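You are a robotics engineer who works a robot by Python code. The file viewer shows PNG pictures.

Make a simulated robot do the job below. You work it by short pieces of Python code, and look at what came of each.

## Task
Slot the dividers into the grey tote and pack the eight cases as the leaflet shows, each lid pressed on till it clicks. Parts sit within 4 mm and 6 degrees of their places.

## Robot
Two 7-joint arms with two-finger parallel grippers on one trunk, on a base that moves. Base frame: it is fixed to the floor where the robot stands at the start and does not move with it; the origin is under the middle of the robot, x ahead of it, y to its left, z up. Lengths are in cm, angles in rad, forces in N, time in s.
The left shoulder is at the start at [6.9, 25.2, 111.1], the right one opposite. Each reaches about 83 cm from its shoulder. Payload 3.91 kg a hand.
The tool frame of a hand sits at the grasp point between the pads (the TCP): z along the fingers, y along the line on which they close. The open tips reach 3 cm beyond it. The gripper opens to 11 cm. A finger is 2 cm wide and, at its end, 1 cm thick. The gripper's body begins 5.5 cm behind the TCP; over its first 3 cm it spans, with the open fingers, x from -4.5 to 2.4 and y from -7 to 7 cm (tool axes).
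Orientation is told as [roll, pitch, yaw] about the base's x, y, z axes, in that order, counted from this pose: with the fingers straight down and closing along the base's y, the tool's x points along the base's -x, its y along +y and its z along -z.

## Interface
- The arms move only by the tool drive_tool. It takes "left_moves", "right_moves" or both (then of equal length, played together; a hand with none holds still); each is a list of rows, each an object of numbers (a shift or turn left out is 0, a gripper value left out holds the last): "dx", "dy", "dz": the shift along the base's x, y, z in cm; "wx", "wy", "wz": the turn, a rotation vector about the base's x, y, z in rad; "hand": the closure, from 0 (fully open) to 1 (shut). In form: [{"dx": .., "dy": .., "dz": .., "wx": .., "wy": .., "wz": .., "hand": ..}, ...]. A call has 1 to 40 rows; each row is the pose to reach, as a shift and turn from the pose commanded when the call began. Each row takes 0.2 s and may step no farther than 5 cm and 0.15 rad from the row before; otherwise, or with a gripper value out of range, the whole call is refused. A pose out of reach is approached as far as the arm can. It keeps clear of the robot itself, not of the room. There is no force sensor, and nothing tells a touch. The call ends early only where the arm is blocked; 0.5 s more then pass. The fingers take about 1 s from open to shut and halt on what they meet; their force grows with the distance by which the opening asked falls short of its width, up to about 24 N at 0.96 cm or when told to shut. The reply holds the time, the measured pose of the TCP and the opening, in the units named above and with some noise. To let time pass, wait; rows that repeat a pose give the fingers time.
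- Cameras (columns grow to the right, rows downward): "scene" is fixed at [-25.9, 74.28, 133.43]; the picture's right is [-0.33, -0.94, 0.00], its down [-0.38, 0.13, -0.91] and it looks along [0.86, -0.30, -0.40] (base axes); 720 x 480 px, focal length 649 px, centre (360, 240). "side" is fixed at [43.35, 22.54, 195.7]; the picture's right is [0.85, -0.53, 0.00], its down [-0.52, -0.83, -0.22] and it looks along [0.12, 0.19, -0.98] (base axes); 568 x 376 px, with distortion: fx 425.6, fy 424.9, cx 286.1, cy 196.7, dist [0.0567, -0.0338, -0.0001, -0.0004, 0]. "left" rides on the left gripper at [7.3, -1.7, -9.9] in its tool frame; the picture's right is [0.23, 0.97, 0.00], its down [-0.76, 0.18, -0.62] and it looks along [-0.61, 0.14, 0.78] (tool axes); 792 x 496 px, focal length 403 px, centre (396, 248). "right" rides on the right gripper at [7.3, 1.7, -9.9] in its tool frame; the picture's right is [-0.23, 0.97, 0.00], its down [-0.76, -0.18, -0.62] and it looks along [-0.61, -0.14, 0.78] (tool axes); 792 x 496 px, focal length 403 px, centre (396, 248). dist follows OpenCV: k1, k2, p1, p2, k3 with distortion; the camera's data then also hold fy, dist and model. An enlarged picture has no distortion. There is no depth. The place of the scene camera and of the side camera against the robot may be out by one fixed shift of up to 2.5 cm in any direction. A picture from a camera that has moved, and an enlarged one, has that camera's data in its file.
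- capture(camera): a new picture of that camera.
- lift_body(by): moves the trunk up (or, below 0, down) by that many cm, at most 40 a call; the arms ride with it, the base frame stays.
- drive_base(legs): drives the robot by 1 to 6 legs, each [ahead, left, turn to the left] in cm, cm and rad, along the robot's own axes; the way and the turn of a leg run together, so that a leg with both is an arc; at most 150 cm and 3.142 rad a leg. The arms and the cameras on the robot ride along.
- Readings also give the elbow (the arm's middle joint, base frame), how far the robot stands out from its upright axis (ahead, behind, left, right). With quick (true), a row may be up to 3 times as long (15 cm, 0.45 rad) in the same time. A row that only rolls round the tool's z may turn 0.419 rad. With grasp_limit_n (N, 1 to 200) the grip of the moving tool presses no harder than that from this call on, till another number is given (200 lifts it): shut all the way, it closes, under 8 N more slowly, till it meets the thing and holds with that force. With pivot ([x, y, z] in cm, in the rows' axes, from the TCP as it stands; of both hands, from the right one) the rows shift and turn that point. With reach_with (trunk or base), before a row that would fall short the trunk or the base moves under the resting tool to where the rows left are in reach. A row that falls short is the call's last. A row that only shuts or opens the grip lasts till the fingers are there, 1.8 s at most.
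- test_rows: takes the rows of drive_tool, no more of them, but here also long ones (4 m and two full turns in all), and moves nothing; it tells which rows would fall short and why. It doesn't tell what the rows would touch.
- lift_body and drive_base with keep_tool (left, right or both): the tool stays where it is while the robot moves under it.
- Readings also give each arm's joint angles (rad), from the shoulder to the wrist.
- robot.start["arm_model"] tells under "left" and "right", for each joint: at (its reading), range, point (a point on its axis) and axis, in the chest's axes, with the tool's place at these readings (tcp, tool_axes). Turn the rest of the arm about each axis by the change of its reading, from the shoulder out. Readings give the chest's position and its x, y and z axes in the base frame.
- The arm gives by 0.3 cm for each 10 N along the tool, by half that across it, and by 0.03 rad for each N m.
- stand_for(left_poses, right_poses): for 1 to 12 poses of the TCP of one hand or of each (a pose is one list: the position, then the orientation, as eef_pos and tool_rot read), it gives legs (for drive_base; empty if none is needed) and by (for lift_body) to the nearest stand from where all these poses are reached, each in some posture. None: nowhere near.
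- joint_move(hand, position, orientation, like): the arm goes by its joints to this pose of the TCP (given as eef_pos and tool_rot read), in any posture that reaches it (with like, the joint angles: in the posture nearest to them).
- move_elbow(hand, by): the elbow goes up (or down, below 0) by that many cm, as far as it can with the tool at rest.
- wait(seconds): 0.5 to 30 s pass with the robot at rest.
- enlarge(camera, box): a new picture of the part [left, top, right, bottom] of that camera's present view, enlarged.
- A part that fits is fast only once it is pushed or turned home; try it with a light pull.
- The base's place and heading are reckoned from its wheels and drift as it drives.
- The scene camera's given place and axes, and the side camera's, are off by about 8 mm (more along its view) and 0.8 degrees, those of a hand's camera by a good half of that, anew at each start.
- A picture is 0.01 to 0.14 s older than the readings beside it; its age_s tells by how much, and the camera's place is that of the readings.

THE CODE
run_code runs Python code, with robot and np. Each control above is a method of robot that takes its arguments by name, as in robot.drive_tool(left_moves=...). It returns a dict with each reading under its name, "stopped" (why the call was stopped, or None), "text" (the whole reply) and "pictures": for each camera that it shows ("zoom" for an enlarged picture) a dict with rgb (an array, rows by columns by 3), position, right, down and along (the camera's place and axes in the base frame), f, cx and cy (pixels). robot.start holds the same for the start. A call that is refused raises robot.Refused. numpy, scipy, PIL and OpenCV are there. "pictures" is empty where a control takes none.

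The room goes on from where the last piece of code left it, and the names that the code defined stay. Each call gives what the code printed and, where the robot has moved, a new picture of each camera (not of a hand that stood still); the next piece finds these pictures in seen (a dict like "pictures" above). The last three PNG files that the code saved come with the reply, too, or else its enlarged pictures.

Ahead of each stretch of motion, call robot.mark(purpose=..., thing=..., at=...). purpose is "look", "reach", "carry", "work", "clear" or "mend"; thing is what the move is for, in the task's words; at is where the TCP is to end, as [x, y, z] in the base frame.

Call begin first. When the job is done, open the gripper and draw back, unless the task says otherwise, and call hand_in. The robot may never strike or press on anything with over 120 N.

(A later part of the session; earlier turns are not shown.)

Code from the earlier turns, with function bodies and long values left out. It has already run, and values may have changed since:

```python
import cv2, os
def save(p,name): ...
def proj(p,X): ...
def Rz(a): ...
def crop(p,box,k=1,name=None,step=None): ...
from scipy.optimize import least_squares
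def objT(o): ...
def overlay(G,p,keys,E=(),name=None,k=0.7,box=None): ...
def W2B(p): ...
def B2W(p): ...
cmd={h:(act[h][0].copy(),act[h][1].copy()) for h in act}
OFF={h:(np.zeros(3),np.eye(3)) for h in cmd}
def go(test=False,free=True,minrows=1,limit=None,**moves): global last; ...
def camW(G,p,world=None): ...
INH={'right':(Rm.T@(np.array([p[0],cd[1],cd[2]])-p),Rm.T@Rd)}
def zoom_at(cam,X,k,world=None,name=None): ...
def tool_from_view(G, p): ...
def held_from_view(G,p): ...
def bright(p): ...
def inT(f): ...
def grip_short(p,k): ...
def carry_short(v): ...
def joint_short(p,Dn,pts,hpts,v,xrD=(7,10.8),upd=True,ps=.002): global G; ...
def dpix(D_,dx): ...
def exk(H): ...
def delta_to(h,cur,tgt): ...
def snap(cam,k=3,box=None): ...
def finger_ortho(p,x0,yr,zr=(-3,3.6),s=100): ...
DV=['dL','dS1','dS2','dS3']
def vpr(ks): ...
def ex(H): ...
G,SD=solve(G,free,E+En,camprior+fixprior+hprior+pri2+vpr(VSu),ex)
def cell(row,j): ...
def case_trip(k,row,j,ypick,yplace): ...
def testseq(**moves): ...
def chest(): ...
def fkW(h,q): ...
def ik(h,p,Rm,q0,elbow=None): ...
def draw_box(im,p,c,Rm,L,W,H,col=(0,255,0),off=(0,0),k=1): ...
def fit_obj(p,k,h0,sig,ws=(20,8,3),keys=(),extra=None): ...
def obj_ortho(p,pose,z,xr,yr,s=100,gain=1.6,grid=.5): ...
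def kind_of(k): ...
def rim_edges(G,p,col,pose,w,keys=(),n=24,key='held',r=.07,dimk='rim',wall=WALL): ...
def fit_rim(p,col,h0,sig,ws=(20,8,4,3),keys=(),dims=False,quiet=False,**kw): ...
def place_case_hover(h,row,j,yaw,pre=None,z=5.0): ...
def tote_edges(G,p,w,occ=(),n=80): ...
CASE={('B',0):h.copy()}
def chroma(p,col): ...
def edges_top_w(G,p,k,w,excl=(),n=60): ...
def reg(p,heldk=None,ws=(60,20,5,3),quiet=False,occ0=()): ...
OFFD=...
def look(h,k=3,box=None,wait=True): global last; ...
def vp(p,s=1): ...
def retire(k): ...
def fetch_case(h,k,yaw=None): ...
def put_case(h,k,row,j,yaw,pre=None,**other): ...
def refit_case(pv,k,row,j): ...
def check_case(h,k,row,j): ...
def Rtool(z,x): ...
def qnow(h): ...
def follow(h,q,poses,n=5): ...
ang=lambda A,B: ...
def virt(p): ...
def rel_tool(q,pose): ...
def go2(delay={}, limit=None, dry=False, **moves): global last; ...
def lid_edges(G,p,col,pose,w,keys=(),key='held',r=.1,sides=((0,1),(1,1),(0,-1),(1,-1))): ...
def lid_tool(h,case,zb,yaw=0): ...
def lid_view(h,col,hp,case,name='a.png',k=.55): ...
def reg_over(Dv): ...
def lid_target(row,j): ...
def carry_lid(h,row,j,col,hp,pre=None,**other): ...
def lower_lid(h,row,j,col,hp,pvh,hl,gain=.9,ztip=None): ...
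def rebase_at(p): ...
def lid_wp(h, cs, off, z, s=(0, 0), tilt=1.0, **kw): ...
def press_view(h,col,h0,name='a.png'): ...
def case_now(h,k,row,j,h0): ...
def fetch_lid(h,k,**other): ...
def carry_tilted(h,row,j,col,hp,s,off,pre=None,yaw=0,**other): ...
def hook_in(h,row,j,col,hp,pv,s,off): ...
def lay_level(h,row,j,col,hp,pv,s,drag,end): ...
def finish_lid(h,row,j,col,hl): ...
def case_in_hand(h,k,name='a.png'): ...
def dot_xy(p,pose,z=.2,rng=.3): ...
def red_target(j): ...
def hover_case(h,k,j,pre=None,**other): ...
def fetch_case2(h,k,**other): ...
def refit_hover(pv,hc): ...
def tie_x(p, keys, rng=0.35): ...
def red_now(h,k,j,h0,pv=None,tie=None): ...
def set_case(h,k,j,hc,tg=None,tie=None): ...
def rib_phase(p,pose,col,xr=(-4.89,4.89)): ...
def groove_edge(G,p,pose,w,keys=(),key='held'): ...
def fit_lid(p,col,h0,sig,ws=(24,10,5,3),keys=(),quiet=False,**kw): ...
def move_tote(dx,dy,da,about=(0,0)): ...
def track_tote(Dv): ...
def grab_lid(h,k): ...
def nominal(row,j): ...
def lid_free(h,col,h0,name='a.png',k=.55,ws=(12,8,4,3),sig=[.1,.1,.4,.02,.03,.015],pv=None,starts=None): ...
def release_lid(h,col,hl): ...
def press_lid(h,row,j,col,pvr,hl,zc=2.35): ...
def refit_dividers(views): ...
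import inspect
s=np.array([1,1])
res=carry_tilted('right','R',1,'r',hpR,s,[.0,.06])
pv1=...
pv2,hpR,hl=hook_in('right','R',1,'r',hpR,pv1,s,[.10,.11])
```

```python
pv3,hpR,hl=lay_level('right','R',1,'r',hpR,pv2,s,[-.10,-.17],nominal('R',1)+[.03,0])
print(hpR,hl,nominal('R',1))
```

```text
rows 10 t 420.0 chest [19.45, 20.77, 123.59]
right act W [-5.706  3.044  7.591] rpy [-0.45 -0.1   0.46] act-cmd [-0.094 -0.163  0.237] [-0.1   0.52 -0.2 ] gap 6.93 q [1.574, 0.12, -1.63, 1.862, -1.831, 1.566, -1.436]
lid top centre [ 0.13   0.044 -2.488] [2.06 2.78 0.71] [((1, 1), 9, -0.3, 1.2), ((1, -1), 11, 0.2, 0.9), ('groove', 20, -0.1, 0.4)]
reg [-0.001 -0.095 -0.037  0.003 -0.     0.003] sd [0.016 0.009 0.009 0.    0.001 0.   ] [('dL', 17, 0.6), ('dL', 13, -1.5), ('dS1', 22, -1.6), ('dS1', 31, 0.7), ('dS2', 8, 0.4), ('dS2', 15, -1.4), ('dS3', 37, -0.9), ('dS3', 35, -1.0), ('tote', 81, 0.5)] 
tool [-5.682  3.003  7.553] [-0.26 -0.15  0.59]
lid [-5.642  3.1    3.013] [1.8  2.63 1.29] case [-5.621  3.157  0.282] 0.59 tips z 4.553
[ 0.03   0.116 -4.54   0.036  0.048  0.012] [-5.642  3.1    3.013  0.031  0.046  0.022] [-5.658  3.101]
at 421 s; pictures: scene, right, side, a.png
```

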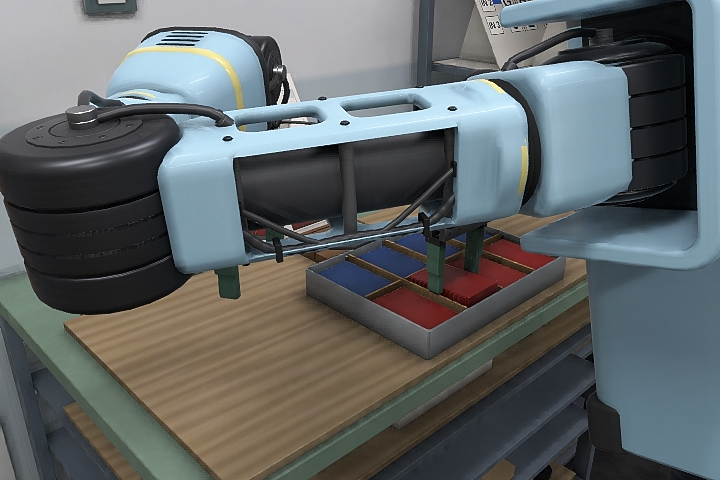

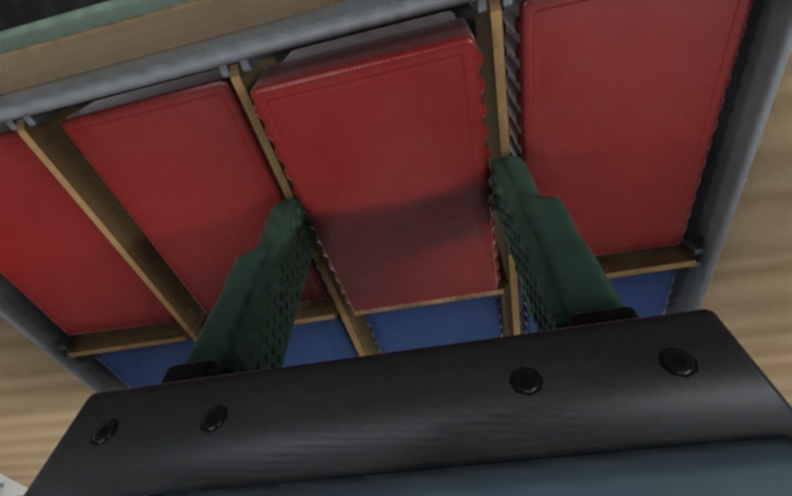

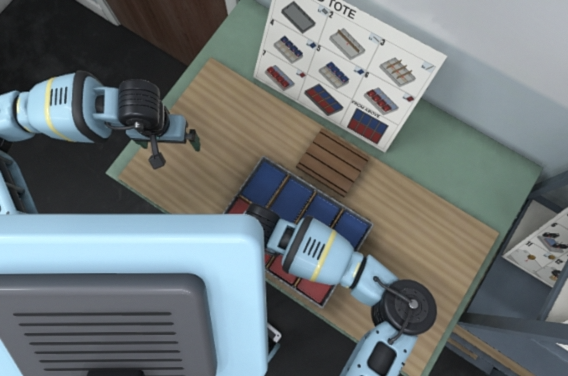

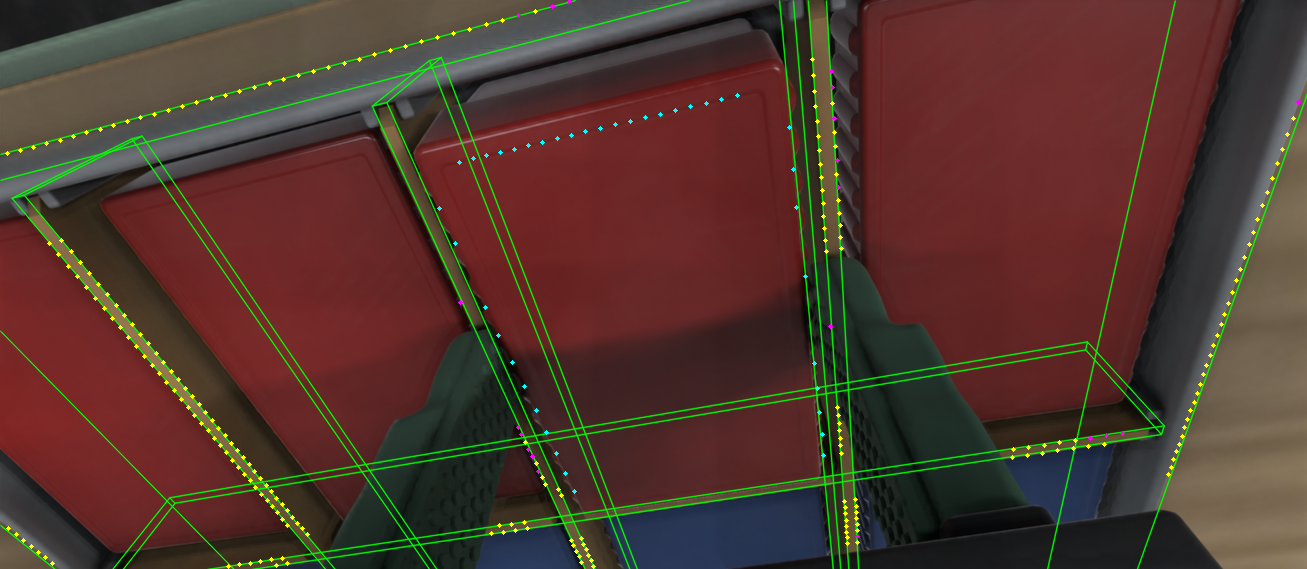

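```python
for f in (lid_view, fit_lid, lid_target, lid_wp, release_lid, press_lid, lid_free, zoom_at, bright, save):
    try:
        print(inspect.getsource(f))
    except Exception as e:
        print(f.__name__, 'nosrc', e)
z=robot.enlarge(camera='right',box=[230,0,530,188])['pictures']['zoom']
im=z['rgb'].astype(float)
im=np.clip((im/255)**0.6*255*1.1,0,255).astype(np.uint8)
from PIL import Image
Image.fromarray(im).resize((im.shape[1]*3//2,im.shape[0]*3//2),Image.LANCZOS).save('a.png')
z2=robot.enlarge(camera='scene',box=[410,235,530,315])['pictures']['zoom']
im=z2['rgb'].astype(float)
im=np.clip((im/255)**0.6*255*1.1,0,255).astype(np.uint8)
Image.fromarray(im).resize((im.shape[1]*3//2,im.shape[0]*3//2),Image.LANCZOS).save('b.png')
print(CASE[('R',1)])
```

```text
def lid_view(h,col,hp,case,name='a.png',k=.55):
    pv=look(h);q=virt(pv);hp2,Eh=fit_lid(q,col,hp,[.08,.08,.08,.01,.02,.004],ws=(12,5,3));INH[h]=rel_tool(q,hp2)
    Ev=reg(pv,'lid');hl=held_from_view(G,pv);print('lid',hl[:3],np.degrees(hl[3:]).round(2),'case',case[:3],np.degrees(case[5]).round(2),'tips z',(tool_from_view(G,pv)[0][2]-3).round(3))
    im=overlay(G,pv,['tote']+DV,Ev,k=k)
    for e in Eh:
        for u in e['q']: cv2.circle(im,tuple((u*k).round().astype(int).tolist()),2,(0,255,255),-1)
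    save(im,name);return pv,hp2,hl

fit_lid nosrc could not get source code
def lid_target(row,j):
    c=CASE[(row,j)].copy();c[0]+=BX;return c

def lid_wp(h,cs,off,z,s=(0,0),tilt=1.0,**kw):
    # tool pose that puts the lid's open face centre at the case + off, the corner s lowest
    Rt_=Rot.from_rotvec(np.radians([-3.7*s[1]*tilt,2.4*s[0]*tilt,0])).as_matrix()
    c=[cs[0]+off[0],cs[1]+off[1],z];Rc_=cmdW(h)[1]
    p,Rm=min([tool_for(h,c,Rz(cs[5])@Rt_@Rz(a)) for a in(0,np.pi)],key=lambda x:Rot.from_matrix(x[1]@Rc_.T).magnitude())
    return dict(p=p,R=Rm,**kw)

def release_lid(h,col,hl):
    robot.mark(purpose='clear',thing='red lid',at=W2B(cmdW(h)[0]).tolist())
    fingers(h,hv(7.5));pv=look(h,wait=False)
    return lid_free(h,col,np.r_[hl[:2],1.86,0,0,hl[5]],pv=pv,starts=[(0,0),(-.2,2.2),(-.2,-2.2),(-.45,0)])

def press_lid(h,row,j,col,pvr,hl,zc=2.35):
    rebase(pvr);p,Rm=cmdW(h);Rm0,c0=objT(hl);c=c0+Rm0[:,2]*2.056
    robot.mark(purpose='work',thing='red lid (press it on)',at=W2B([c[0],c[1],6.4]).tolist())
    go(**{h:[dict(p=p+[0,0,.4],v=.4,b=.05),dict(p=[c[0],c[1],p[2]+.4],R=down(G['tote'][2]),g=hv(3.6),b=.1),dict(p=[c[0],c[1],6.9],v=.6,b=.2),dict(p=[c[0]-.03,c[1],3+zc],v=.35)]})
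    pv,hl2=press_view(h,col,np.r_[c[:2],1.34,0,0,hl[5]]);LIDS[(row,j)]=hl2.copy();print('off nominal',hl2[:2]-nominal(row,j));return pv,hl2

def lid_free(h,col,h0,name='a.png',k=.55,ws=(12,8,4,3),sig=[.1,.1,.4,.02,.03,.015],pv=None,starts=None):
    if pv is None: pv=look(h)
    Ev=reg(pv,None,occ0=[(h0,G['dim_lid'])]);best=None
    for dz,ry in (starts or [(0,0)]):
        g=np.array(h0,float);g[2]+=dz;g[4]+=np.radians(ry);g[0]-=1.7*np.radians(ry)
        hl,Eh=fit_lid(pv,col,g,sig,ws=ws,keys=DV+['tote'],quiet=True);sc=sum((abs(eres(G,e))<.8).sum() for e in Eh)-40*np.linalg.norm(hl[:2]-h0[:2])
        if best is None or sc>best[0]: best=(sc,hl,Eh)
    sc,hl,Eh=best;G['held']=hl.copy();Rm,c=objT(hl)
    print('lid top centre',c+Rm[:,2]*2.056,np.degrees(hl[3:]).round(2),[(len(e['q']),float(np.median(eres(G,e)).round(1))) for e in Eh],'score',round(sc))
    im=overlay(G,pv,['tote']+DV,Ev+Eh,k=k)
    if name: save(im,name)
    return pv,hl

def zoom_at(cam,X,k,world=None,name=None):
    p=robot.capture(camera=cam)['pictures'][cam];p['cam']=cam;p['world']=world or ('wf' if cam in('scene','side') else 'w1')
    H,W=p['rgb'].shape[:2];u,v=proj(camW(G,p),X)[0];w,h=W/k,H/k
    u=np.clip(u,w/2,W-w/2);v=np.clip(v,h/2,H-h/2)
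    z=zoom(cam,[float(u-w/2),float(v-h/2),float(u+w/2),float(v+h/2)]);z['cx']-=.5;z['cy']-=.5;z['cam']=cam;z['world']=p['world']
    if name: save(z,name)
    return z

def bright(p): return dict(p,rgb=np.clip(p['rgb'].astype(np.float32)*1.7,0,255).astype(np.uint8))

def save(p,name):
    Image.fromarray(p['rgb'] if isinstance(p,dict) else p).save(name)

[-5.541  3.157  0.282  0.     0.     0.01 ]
at 421 s; pictures: a.png, b.png
```

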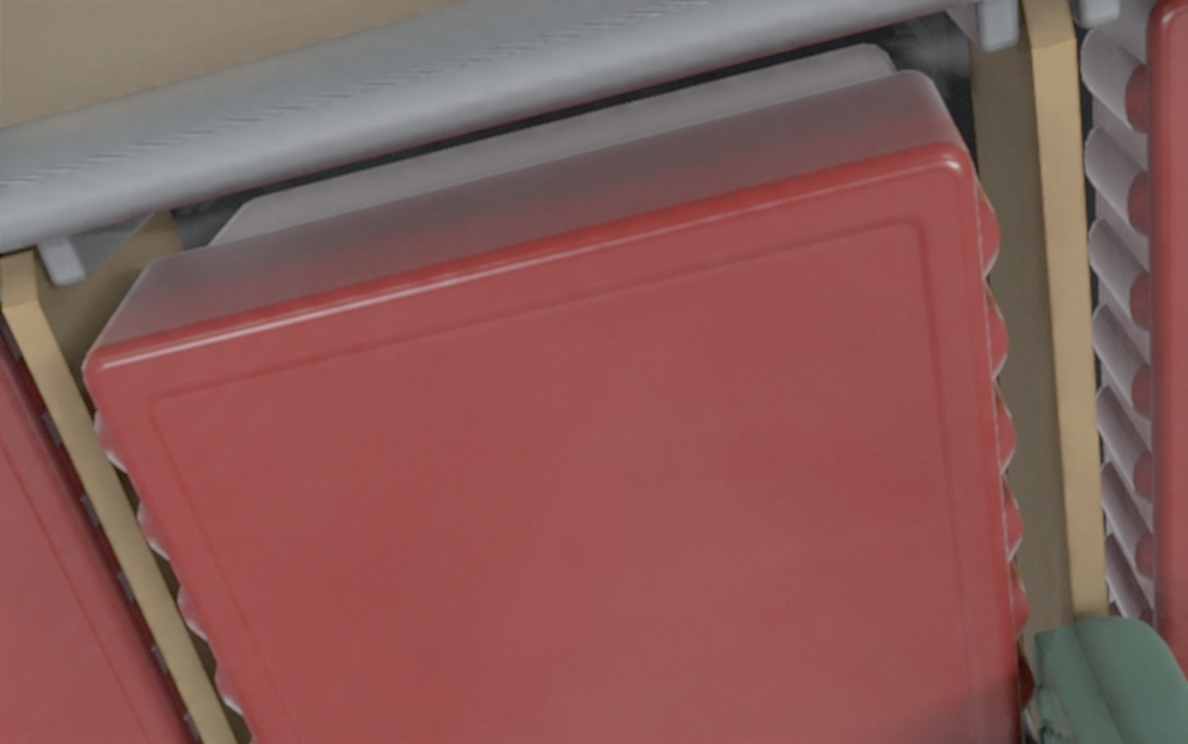

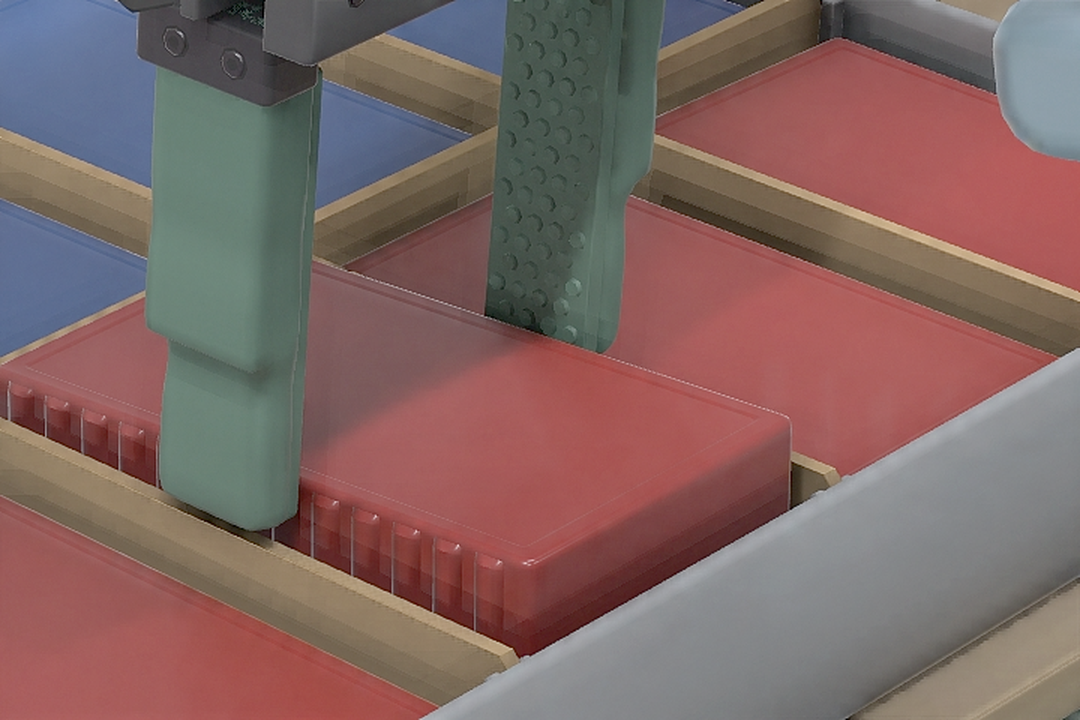

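```python
def gam(p): return dict(p,rgb=np.clip((p['rgb']/255.)**0.6*255*1.1,0,255).astype(np.uint8))
def near_view(pv,hl,cs,box=(690,0,1500,330),k=1.7):
    pc=camW(G,pv);im=crop(gam(pv),list(box),k).copy();off=np.array(box[:2])-(k-1)/2/k
    def dl(o,dim,z,col):
        Rm,c=objT(o);a,b=dim[0]/2,dim[1]/2
        P=np.array([[-a+1,-b,z],[-a,-b,z],[-a,b,z],[-a+1,b,z]])@Rm.T+c;u=(proj(pc,P)-off)*k
        cv2.polylines(im,[(u*16).round().astype(np.int32)],False,col,1,cv2.LINE_AA,4)
    dl(hl,G['dim_lid'],0,(255,255,0));dl(hl,G['dim_lid'],2.056,(255,255,0));dl(cs,G['dim_case'],0,(0,255,255))
    return im
hl3=hl.copy()
G['tmp']=0
INH3=INH['right']
hl2_=np.array([-5.493,3.304,3.223,-0.063,0.05,0.009])
hl1_=np.array([-5.813,3.171,4.031,-0.062,0.045,0.009])
save(np.vstack([near_view(pv2,hl2_,CASE[('R',1)]),near_view(pv3,hl3,CASE[('R',1)])]),'a.png')
```

```text
at 421 s; pictures: a.png
```

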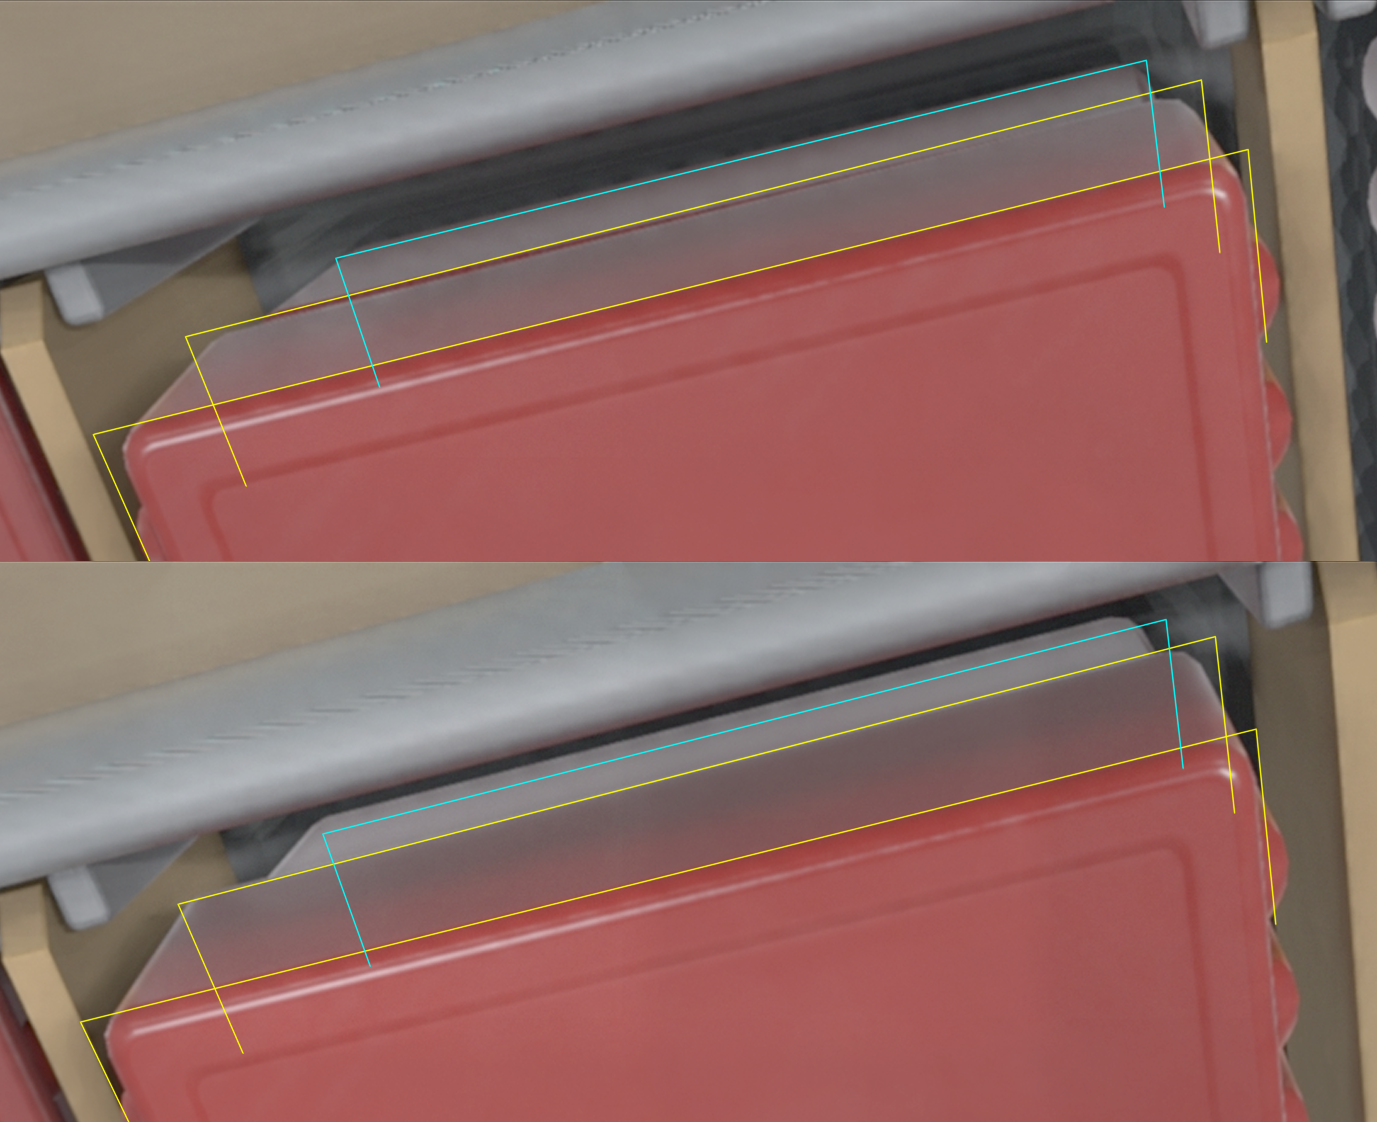

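```python
from scipy.ndimage import map_coordinates, gaussian_filter1d
def edge_pts(pv,A,B_,w=14,n=25,sign=0,ch=None):
    pc=camW(G,pv);g=pv['rgb'].astype(float).mean(2) if ch is None else pv['rgb'].astype(float)@np.array(ch)
    U=proj(pc,np.linspace(A,B_,n));d=U[-1]-U[0];d/=np.linalg.norm(d);nr=np.array([-d[1],d[0]]);t=np.arange(-w,w+.01,.25);out=[]
    for u in U:
        pr=np.mean([map_coordinates(g,[(u[1]+t*nr[1]+a*d[1]),(u[0]+t*nr[0]+a*d[0])],order=1) for a in np.arange(-6,7,2)],0)
        gr=gaussian_filter1d(pr,4,order=1);gr=abs(gr) if sign==0 else sign*gr
        i=np.argmax(gr[4:-4])+4;out.append(u+t[i]*nr)
    return np.array(out)
def backp(pv,U,z):
    pc=camW(G,pv);D=np.array(pc['along'])+np.outer((U[:,0]-pc['cx'])/pc['f'],pc['right'])+np.outer((U[:,1]-pc['cy'])/pc['f'],pc['down'])
    return pc['position']+D*((z-pc['position'][2])/D[:,2])[:,None]
cs=CASE[('R',1)]
for nm,pv,dx in(('pv2',pv2,0),('pv3',pv3,-.1)):
    U=edge_pts(pv,[cs[0]-5.08+dx+.03,cs[1]-2.7,.282],[cs[0]-5.08+dx-.03,cs[1]+2.7,.282],w=8,sign=1)
    P=backp(pv,U,.282);a=np.polyfit(P[:,1]-cs[1],P[:,0],1)
    print(nm,'case centre x',round(a[1]+5.08,3),'yaw',round(-np.degrees(a[0]),2),'rms',np.std(P[:,0]-np.polyval(a,P[:,1]-cs[1])).round(3),camW(G,pv)['position'])
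# corners of case bottom: silhouette edges
save(np.vstack([crop(gam(pv3),[800,110,960,230],4),crop(gam(pv3),[1290,0,1450,120],4)]),'a.png')
zs=zoom_at('scene',[hl3[0],hl3[1],4.5],6)
im=overlay(G,gam(zs),DV+['tote'],k=2)
Rm,c=objT(hl3);draw_box(im,camW(G,zs),c,Rm,*G['dim_lid'],off=np.full(2,-.25),k=2)
save(im,'b.png')
```

```text
pv2 case centre x -5.572 yaw 0.51 rms 0.001 [-12.788   6.07   17.859]
pv3 case centre x -5.648 yaw 0.54 rms 0.001 [-13.527   4.81   17.3  ]
at 421 s; pictures: a.png, b.png
```

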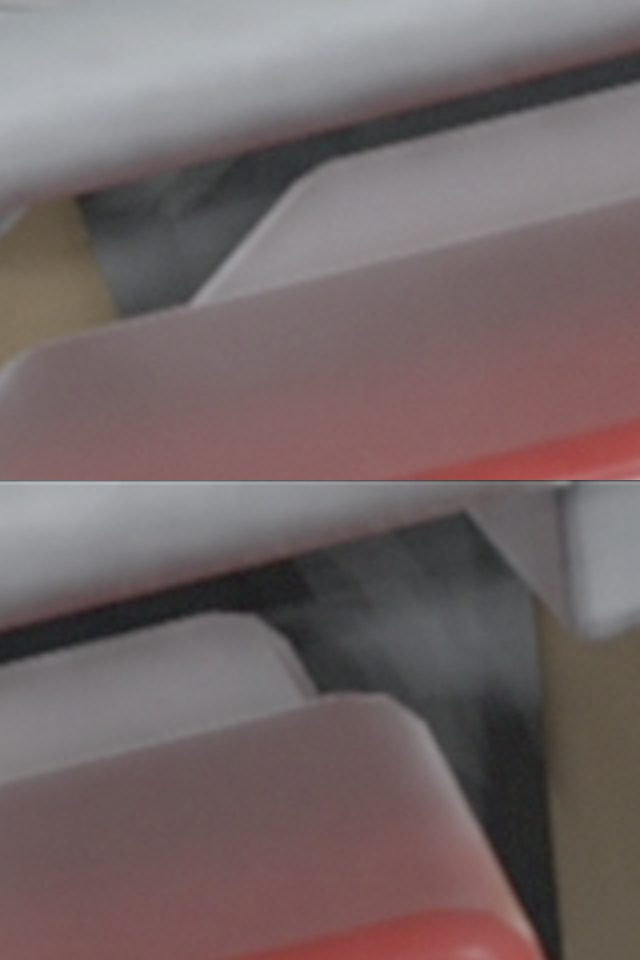

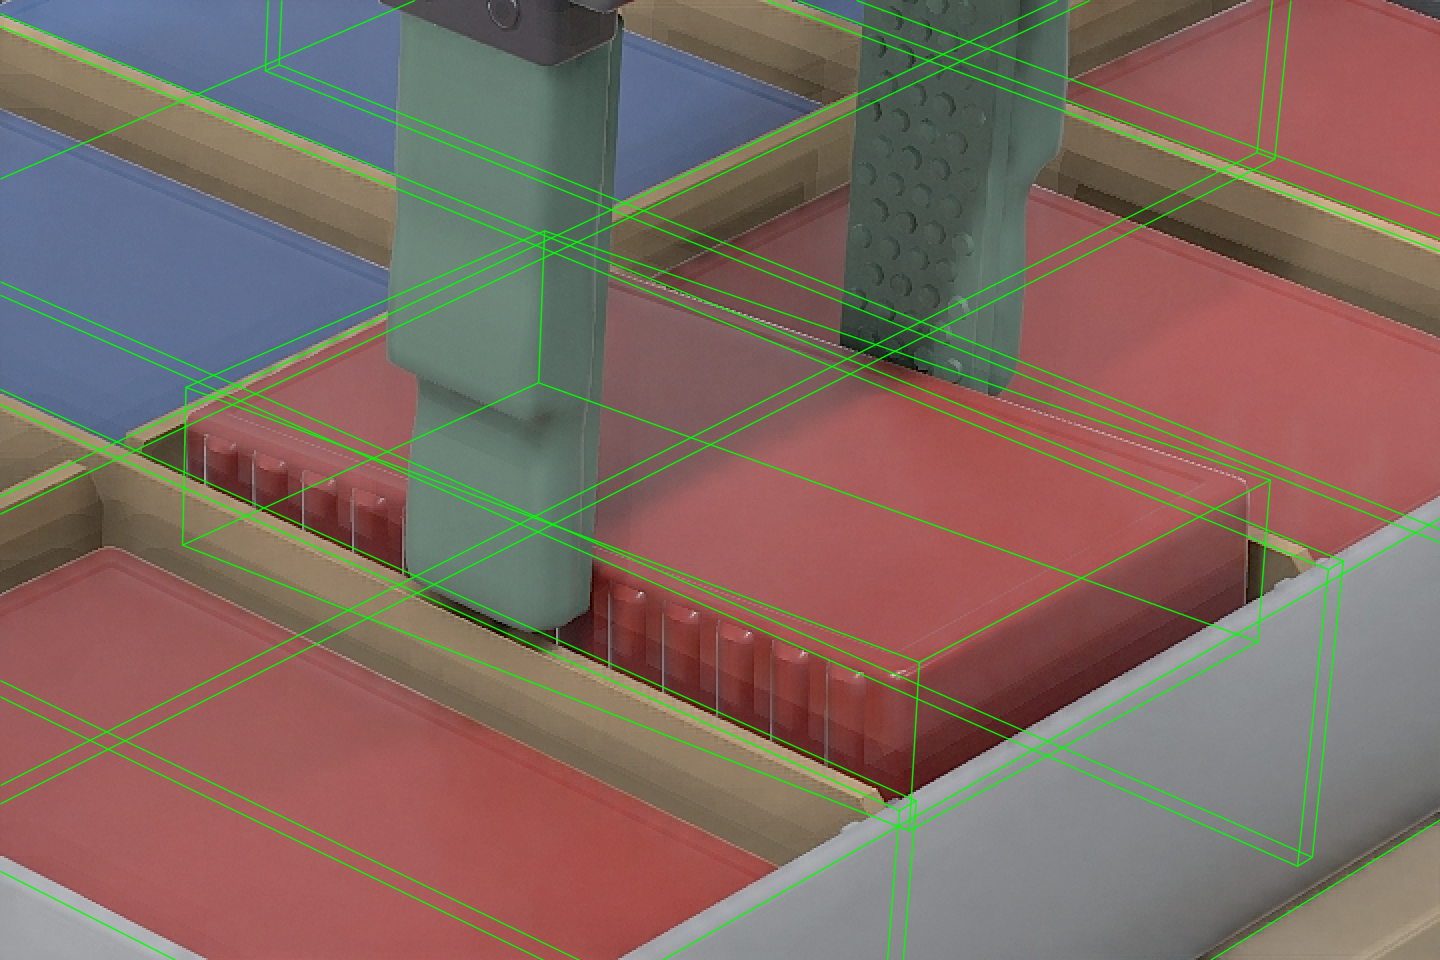

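```python
def case_y(pv,xc,yaw=.009,y0=3.157):
    pc=camW(G,pv);out=[]
    for sg in(-1,1):
        P=lambda y,z:np.array([xc,y,z])+Rz(yaw)@np.array([-5.08+.06,sg*3.19,0])
        best=[]
        for y in np.arange(y0-.35,y0+.35,.005):
            zs=np.linspace(.55,1.2 if sg<0 else 1.0,8);U=proj(pc,np.array([P(y,z) for z in zs]));d=U[-1]-U[0];d/=np.linalg.norm(d);n=np.array([-d[1],d[0]])
            g=pv['rgb'].astype(float).mean(2) if not best else g
            a=map_coordinates(g,(U+1.5*n)[:,::-1].T,order=1).mean();b=map_coordinates(g,(U-1.5*n)[:,::-1].T,order=1).mean()
            best.append((sg*(a-b),y))
        out.append(max(best))
    return np.round(out,3)
print(case_y(pv2,-5.572),case_y(pv3,-5.648))
# lid: near skirt edge, far top edge, groove
def lid_meas(pv,h):
    Rm,c=objT(h);L=lambda p:c+Rm@np.array(p)
    sk=edge_pts(pv,L([-5.3,-2.3,0]),L([-5.3,2.5,0]),w=12,sign=-1)
    far=edge_pts(pv,L([5.305,-2.7,2.056]),L([5.305,2.7,2.056]),w=14,sign=1,ch=[-1,1,0.2])
    return sk,far
sk3,far3=lid_meas(pv3,hl3);sk2,far2=lid_meas(pv2,hl2_)
im=gam(pv3)['rgb'].copy()
for u in np.vstack([sk3,far3]): cv2.circle(im,tuple(u.round().astype(int).tolist()),2,(0,255,0),-1)
save(im[:,600:1700],'a.png')
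for nm,pv,h,sk,far in(('2',pv2,hl2_,sk2,far2),('3',pv3,hl3,sk3,far3)):
    Rm,c=objT(h);pc=camW(G,pv)
    for e,U,a,b in(('skirt',sk,[-5.3,-2.3,0],[-5.3,2.5,0]),('far',far,[5.305,-2.7,2.056],[5.305,2.7,2.056])):
        M=proj(pc,np.array([c+Rm@np.array(a),c+Rm@np.array(b)]));d=M[1]-M[0];d/=np.linalg.norm(d);r=(U-M[0])@np.array([-d[1],d[0]]);print(nm,e,r[::3].round(1))
```

```text
[[22.795  3.127]
 [15.301  3.172]] [[59.828  3.007]
 [38.775  2.987]]
2 skirt [-3.  -2.3 -1.5 -0.7 -0.2  0.3  0.8  5.3  4.5]
2 far [-0.7 -1.  -1.  -1.  -1.3 -1.3 -1.3 -1.5 -1.7]
3 skirt [-2.3 -2.  -1.7 -1.5 -1.  -0.7 -0.5 -0.2  0. ]
3 far [-0.5 -1.3 -1.8 -2.5 -3.  -3.8 -4.5 -5.3 -6. ]
at 421 s; pictures: a.png
```

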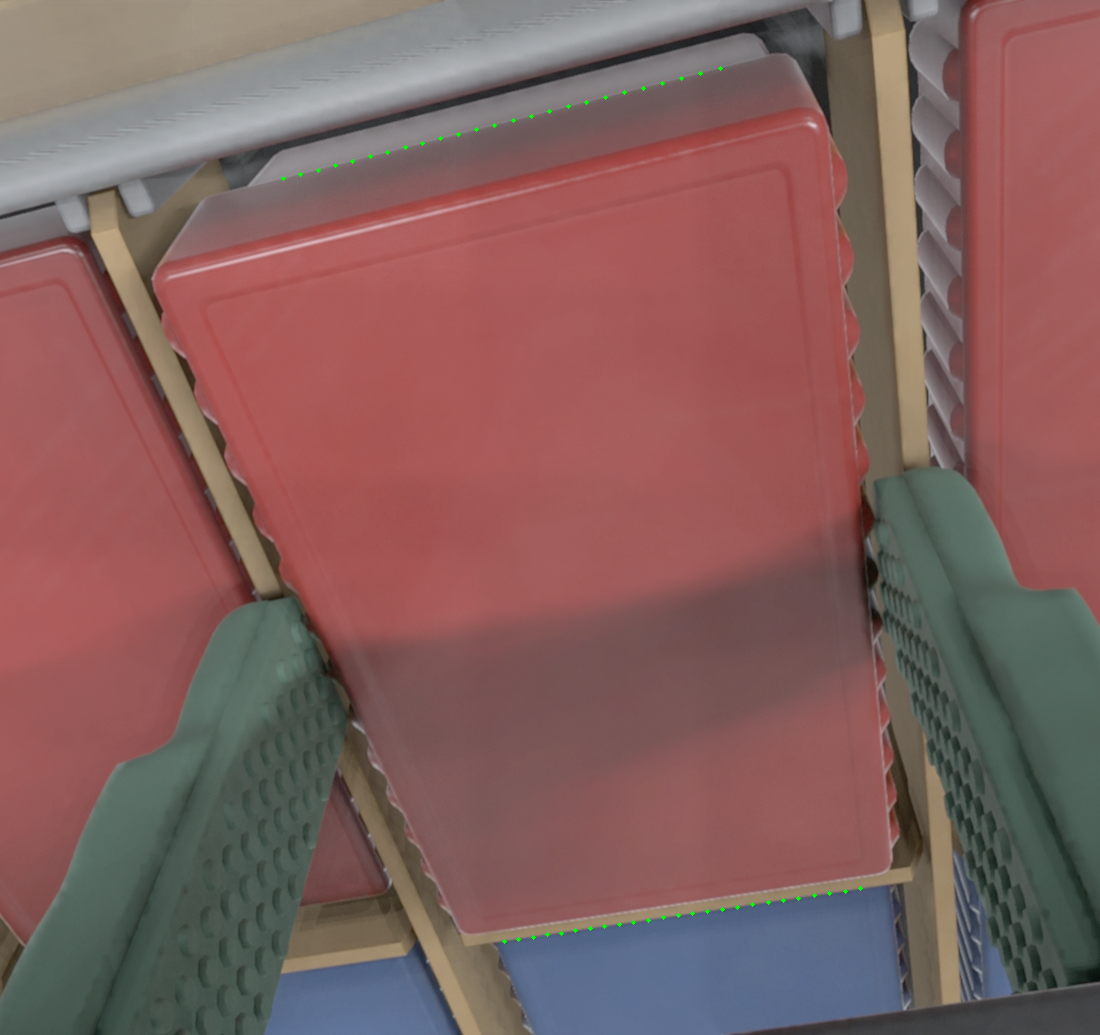

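```python
def ridge_pts(pv,A,B_,w=10,n=20):
    pc=camW(G,pv);g=pv['rgb'].astype(float)[...,0]
    U=proj(pc,np.linspace(A,B_,n));d=U[-1]-U[0];d/=np.linalg.norm(d);nr=np.array([-d[1],d[0]]);t=np.arange(-w,w+.01,.25);out=[]
    for u in U:
        pr=np.mean([map_coordinates(g,[(u[1]+t*nr[1]+a*d[1]),(u[0]+t*nr[0]+a*d[0])],order=1) for a in np.arange(-10,11,2)],0)
        gr=gaussian_filter1d(pr,5)-gaussian_filter1d(pr,20)
        i=np.argmin(gr[4:-4])+4;out.append(u+t[i]*nr)
    return np.array(out)
def show_pts(pv,L,name):
    im=gam(pv)['rgb'].copy()
    for u in np.vstack(L): cv2.circle(im,tuple(u.round().astype(int).tolist()),2,(0,255,0),-1)
    save(im[:,600:1700],name)
def meas_all(pv,h,gx=4.93,gy=2.95):
    Rm,c=objT(h);L=lambda p:c+Rm@np.array(p)
    D={}
    D['skirt']=edge_pts(pv,L([-5.3,-2.3,0]),L([-5.3,1.5,0]),w=8,sign=-1)
    D['far']=edge_pts(pv,L([5.305,-2.7,2.056]),L([5.305,2.7,2.056]),w=18,sign=1,ch=[-.5,1,0])
    D['gn']=ridge_pts(pv,L([-gx,-2.4,2.056]),L([-gx,2.4,2.056]),w=14)
    D['gl']=ridge_pts(pv,L([-4.4,-gy,2.056]),L([-1,-gy,2.056]),w=12)
    D['gr']=ridge_pts(pv,L([-4.4,gy,2.056]),L([-1,gy,2.056]),w=12)
    return D
D3=meas_all(pv3,hl3);show_pts(pv3,list(D3.values()),'a.png')
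```

```text
at 421 s; pictures: a.png
```

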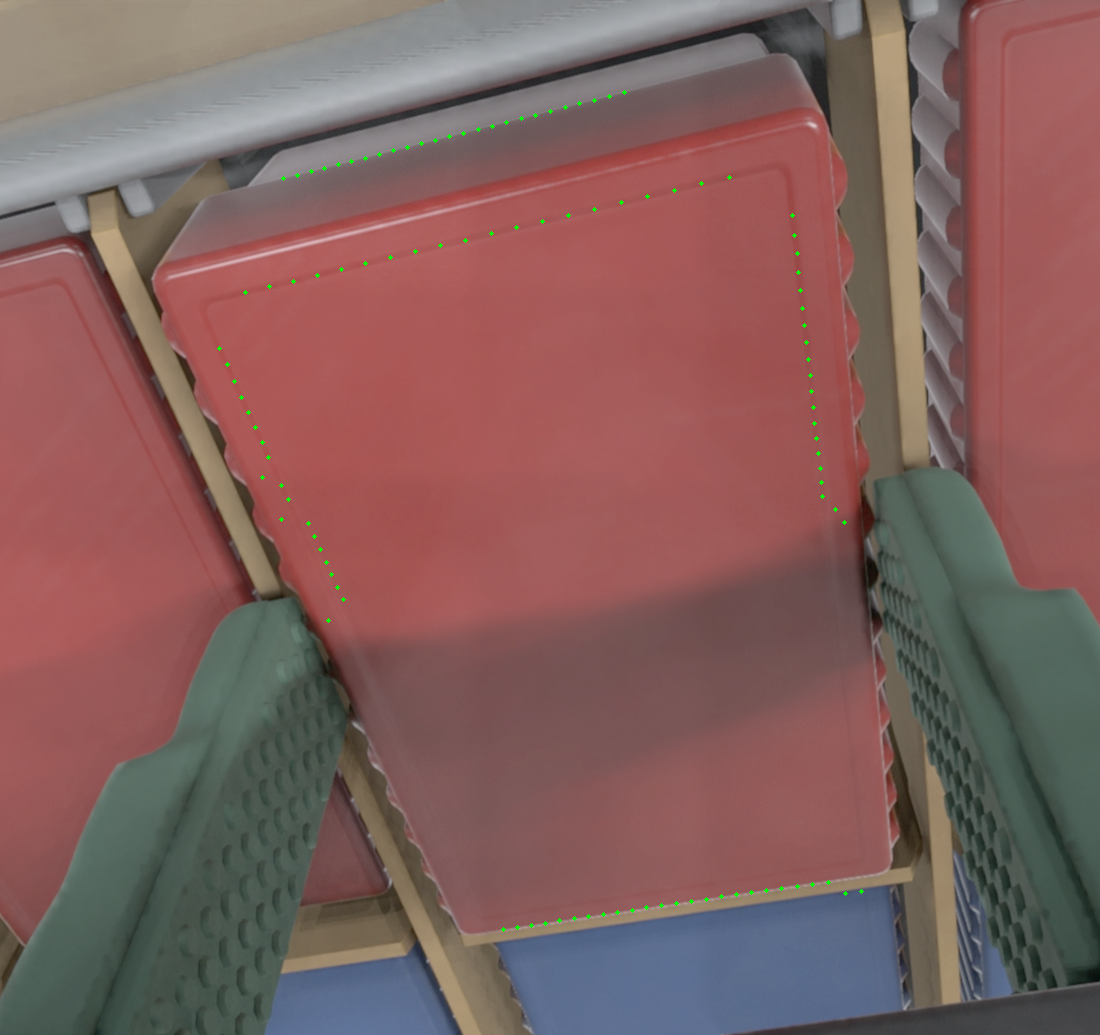

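```python
def lines(o):
    return {'skirt':([-o[0],-2,0],[-o[0],2,0]),'far':([o[1],-2,2.03],[o[1],2,2.03]),'gn':([-o[2],-2,2.056],[-o[2],2,2.056]),'gl':([-4,-o[3],2.056],[0,-o[3],2.056]),'gr':([-4,o[4],2.056],[0,o[4],2.056])}
def lres(pv,h,o,D):
    Rm,c=objT(h);pc=camW(G,pv);out=[]
    for k,(a,b) in lines(o).items():
        if k not in D: continue
        M=proj(pc,np.array([c+Rm@np.array(a),c+Rm@np.array(b)]));d=M[1]-M[0];d/=np.linalg.norm(d);out.append((D[k]-M[0])@np.array([-d[1],d[0]]))
    return np.concatenate(out)
D2=meas_all(pv2,hl2_)
o=least_squares(lambda o:lres(pv2,hl2_,o,D2),[5.3,5.3,4.89,2.9,2.9],loss='cauchy',f_scale=.7).x;print('o',o.round(3))
def lfit(pv,h0,D):
    r=least_squares(lambda h:np.r_[lres(pv,h,o,D),(h-h0)/np.array([.5,.5,.5,.1,.1,.05])],h0,loss='cauchy',f_scale=.7)
    sd=np.sqrt(np.diag(np.linalg.inv(r.jac.T@r.jac)))*.5
    Rm,c=objT(r.x);print('lid',r.x[:3].round(3),np.degrees(r.x[3:]).round(2),'sd',sd[:3].round(3),np.degrees(sd[3:]).round(2),'med res',np.median(abs(r.fun)).round(2))
    for sx in(-1,1):
        for sy in(-1,1): print(' corner',sx,sy,(c+Rm@np.array([sx*5.13,sy*3.25,0])).round(3))
    return r.x
h2=lfit(pv2,hl2_,D2);h3=lfit(pv3,hl3,D3)
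print(tool_from_view(G,pv3)[0])
```

```text
o [5.306 5.298 4.88  2.895 2.921]
lid [-5.49   3.279  3.219] [-4.02  2.81  0.25] sd [0.002 0.005 0.003] [0.09 0.03 0.05] med res 0.13
 corner -1 -1 [-10.588   0.014   3.698]
 corner -1 1 [-10.639   6.498   3.243]
 corner 1 -1 [-0.341  0.059  3.196]
 corner 1 1 [-0.392  6.543  2.74 ]
lid [-5.609  3.024  2.74 ] [0.31 3.26 0.67] sd [0.002 0.007 0.005] [0.13 0.03 0.05] med res 0.17
 corner -1 -1 [-10.693  -0.286   3.014]
 corner -1 1 [-10.767   6.214   3.05 ]
 corner 1 -1 [-0.45  -0.166  2.431]
 corner 1 1 [-0.525  6.334  2.466]
[-5.682  3.003  7.553]
at 421 s; pictures: none, as the robot has not moved
```

```python
save(np.hstack([crop(gam(pv3),[640,150,800,300],4),crop(gam(pv3),[1390,0,1550,150],4)]),'a.png')
for nm,U in(('left rib',[[720,187],[743,183],[753,210],[735,215]]),('left div',[[691,197],[715,192],[693,232],[720,228]]),('right rib',[[1435,37],[1460,33]]),('right div',[[1470,30],[1503,25]])):
    print(nm,backp(pv3,np.array(U,float),3.95).round(2).tolist())
print(CASE[('R',1)],nominal('R',1),cell('R',1))
```

```text
left rib [[-11.33, -0.79, 3.95], [-11.31, -0.53, 3.95], [-11.04, -0.55, 3.95], [-11.04, -0.75, 3.95]]
left div [[-11.3, -1.13, 3.95], [-11.29, -0.86, 3.95], [-10.97, -1.27, 3.95], [-10.95, -0.97, 3.95]]
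right rib [[-11.13, 6.57, 3.95], [-11.11, 6.81, 3.95]]
right div [[-11.12, 6.9, 3.95], [-11.09, 7.21, 3.95]]
[-5.541  3.157  0.282  0.     0.     0.01 ] [-5.658  3.101] [-5.708  3.1    0.29 ]
at 421 s; pictures: a.png
```

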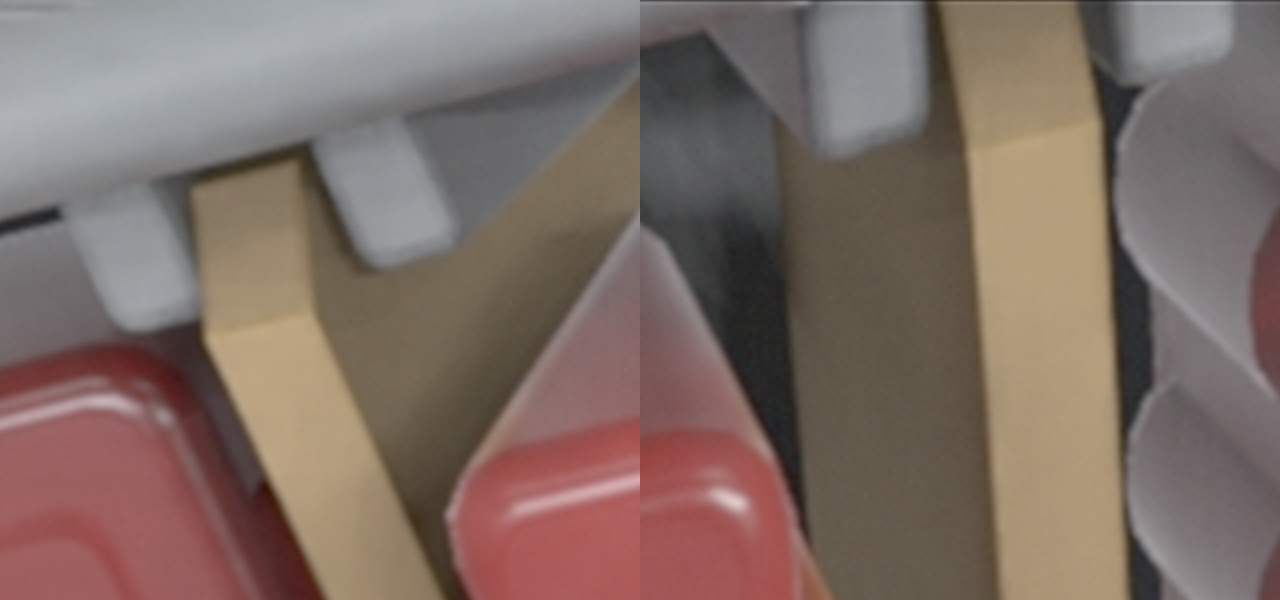

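```python
q=virt(pv3)
hp2,Eh=fit_lid(q,'r',np.array([0.02,0.02,-4.72,0.007,0.058,0.]),[.08,.03,.08,.005,.02,.003],ws=(12,5,3))
INH['right']=rel_tool(q,hp2);hl=held_from_view(G,pv3);hpR=hp2
print(hp2,hl[:3],np.degrees(hl[3:]))
Rm,c=objT(hl)
for sx in(-1,1):
    for sy in(-1,1): print(' corner',sx,sy,(c+Rm@np.array([sx*5.13,sy*3.25,0])).round(3))
print('cmd',B2W(cmd['right'][0]),OFF['right'][0],OFFD['right'][0])
save(near_view(pv3,hl,np.array([-5.648,3.0,.282,0,0,.009])),'a.png')
```

```text
lid top centre [ 0.131  0.009 -2.636] [0.42 4.17 0.11] [((0, 1), 20, -0.1, 0.1), ((1, 1), 11, 0.2, 0.8), ((1, -1), 11, 0.9, 1.7), ('groove', 20, -0.1, 0.2)]
[-0.019  0.024 -4.686  0.007  0.073  0.002] [-5.689  3.006  2.867] [0.157 4.026 0.682]
 corner -1 -1 [-10.767  -0.305   3.219]
 corner -1 1 [-10.844   6.194   3.236]
 corner 1 -1 [-0.534 -0.183  2.498]
 corner 1 1 [-0.61   6.316  2.516]
cmd [-5.612  3.207  7.354] [ 0.088  0.145 -0.023] [-0.007  0.085  0.02 ]
at 421 s; pictures: a.png
```

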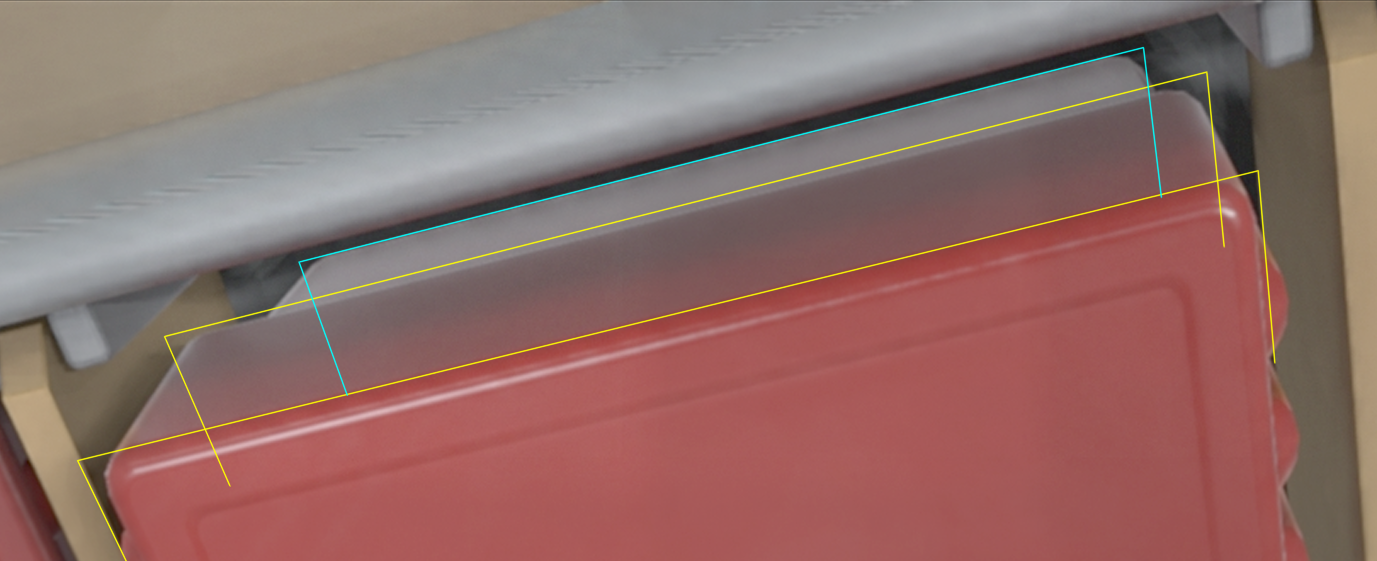

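```python
h='right'
OFF[h]=(np.array([0.07,0.20,-0.05]),OFF[h][1])
cs=np.array([-5.73,3.01,.282,0,0,.0095])
w=[lid_wp(h,cs,[.03,0],3.13,(1,0),tilt=1.3,v=.2,b=.04),lid_wp(h,cs,[-.14,0],3.13,(1,0),tilt=1.1,v=.1,b=.03),lid_wp(h,cs,[-.15,0],2.9,(1,0),tilt=.05,v=.14)]
robot.mark(purpose='mend',thing='red lid',at=W2B(w[-1]['p']).tolist())
go(right=w)
pv4,hpR,hl=lid_view(h,'r',hpR,cs)
U=edge_pts(pv4,[-5.76-5.08+.03,3-2.7,.282],[-5.76-5.08-.03,3+2.7,.282],w=10,sign=1)
P=backp(pv4,U,.282);a=np.polyfit(P[:,1]-3,P[:,0],1);print('case x',round(a[1]+5.08,3),'yaw',round(-np.degrees(a[0]),2),np.std(P[:,0]-np.polyval(a,P[:,1]-3)).round(3))
save(near_view(pv4,hl,np.array([a[1]+5.08,3.0,.282,0,0,-a[0]])),'b.png')
```

```text
rows 8 t 422.3 chest [19.47, 20.8, 123.6]
right act W [-6.073  3.009  7.517] rpy [-0.59 -4.3   0.79] act-cmd [-0.028 -0.16  -0.009] [-0.25 -0.01  0.2 ] gap 6.93 q [1.587, 0.115, -1.656, 1.916, -1.897, 1.569, -1.381]
lid top centre [ 0.124  0.008 -2.623] [0.41 4.31 0.12] [((0, 1), 20, -0.1, 0.2), ((1, 1), 10, 0.4, 0.8), ((1, -1), 11, 1.0, 1.1), ('groove', 20, -0.1, 0.2)]
reg [-0.047 -0.079  0.042  0.003  0.     0.004] sd [0.014 0.009 0.009 0.    0.001 0.   ] [('dL', 25, 0.1), ('dL', 20, 0.2), ('dS1', 26, -1.5), ('dS1', 32, 1.1), ('dS2', 8, 0.2), ('dS2', 20, -1.1), ('dS3', 37, -0.7), ('dS3', 35, -1.1), ('tote', 80, 0.6)] 
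tool [-6.124  2.989  7.547] [-0.41 -4.25  1.04]
lid [-5.807  2.983  2.884] [-0.01  0.06  1.13] case [-5.73   3.01   0.282] 0.54 tips z 4.547
case x -5.773 yaw 0.64 0.062
at 423 s; pictures: scene, right, side, a.png, b.png
```

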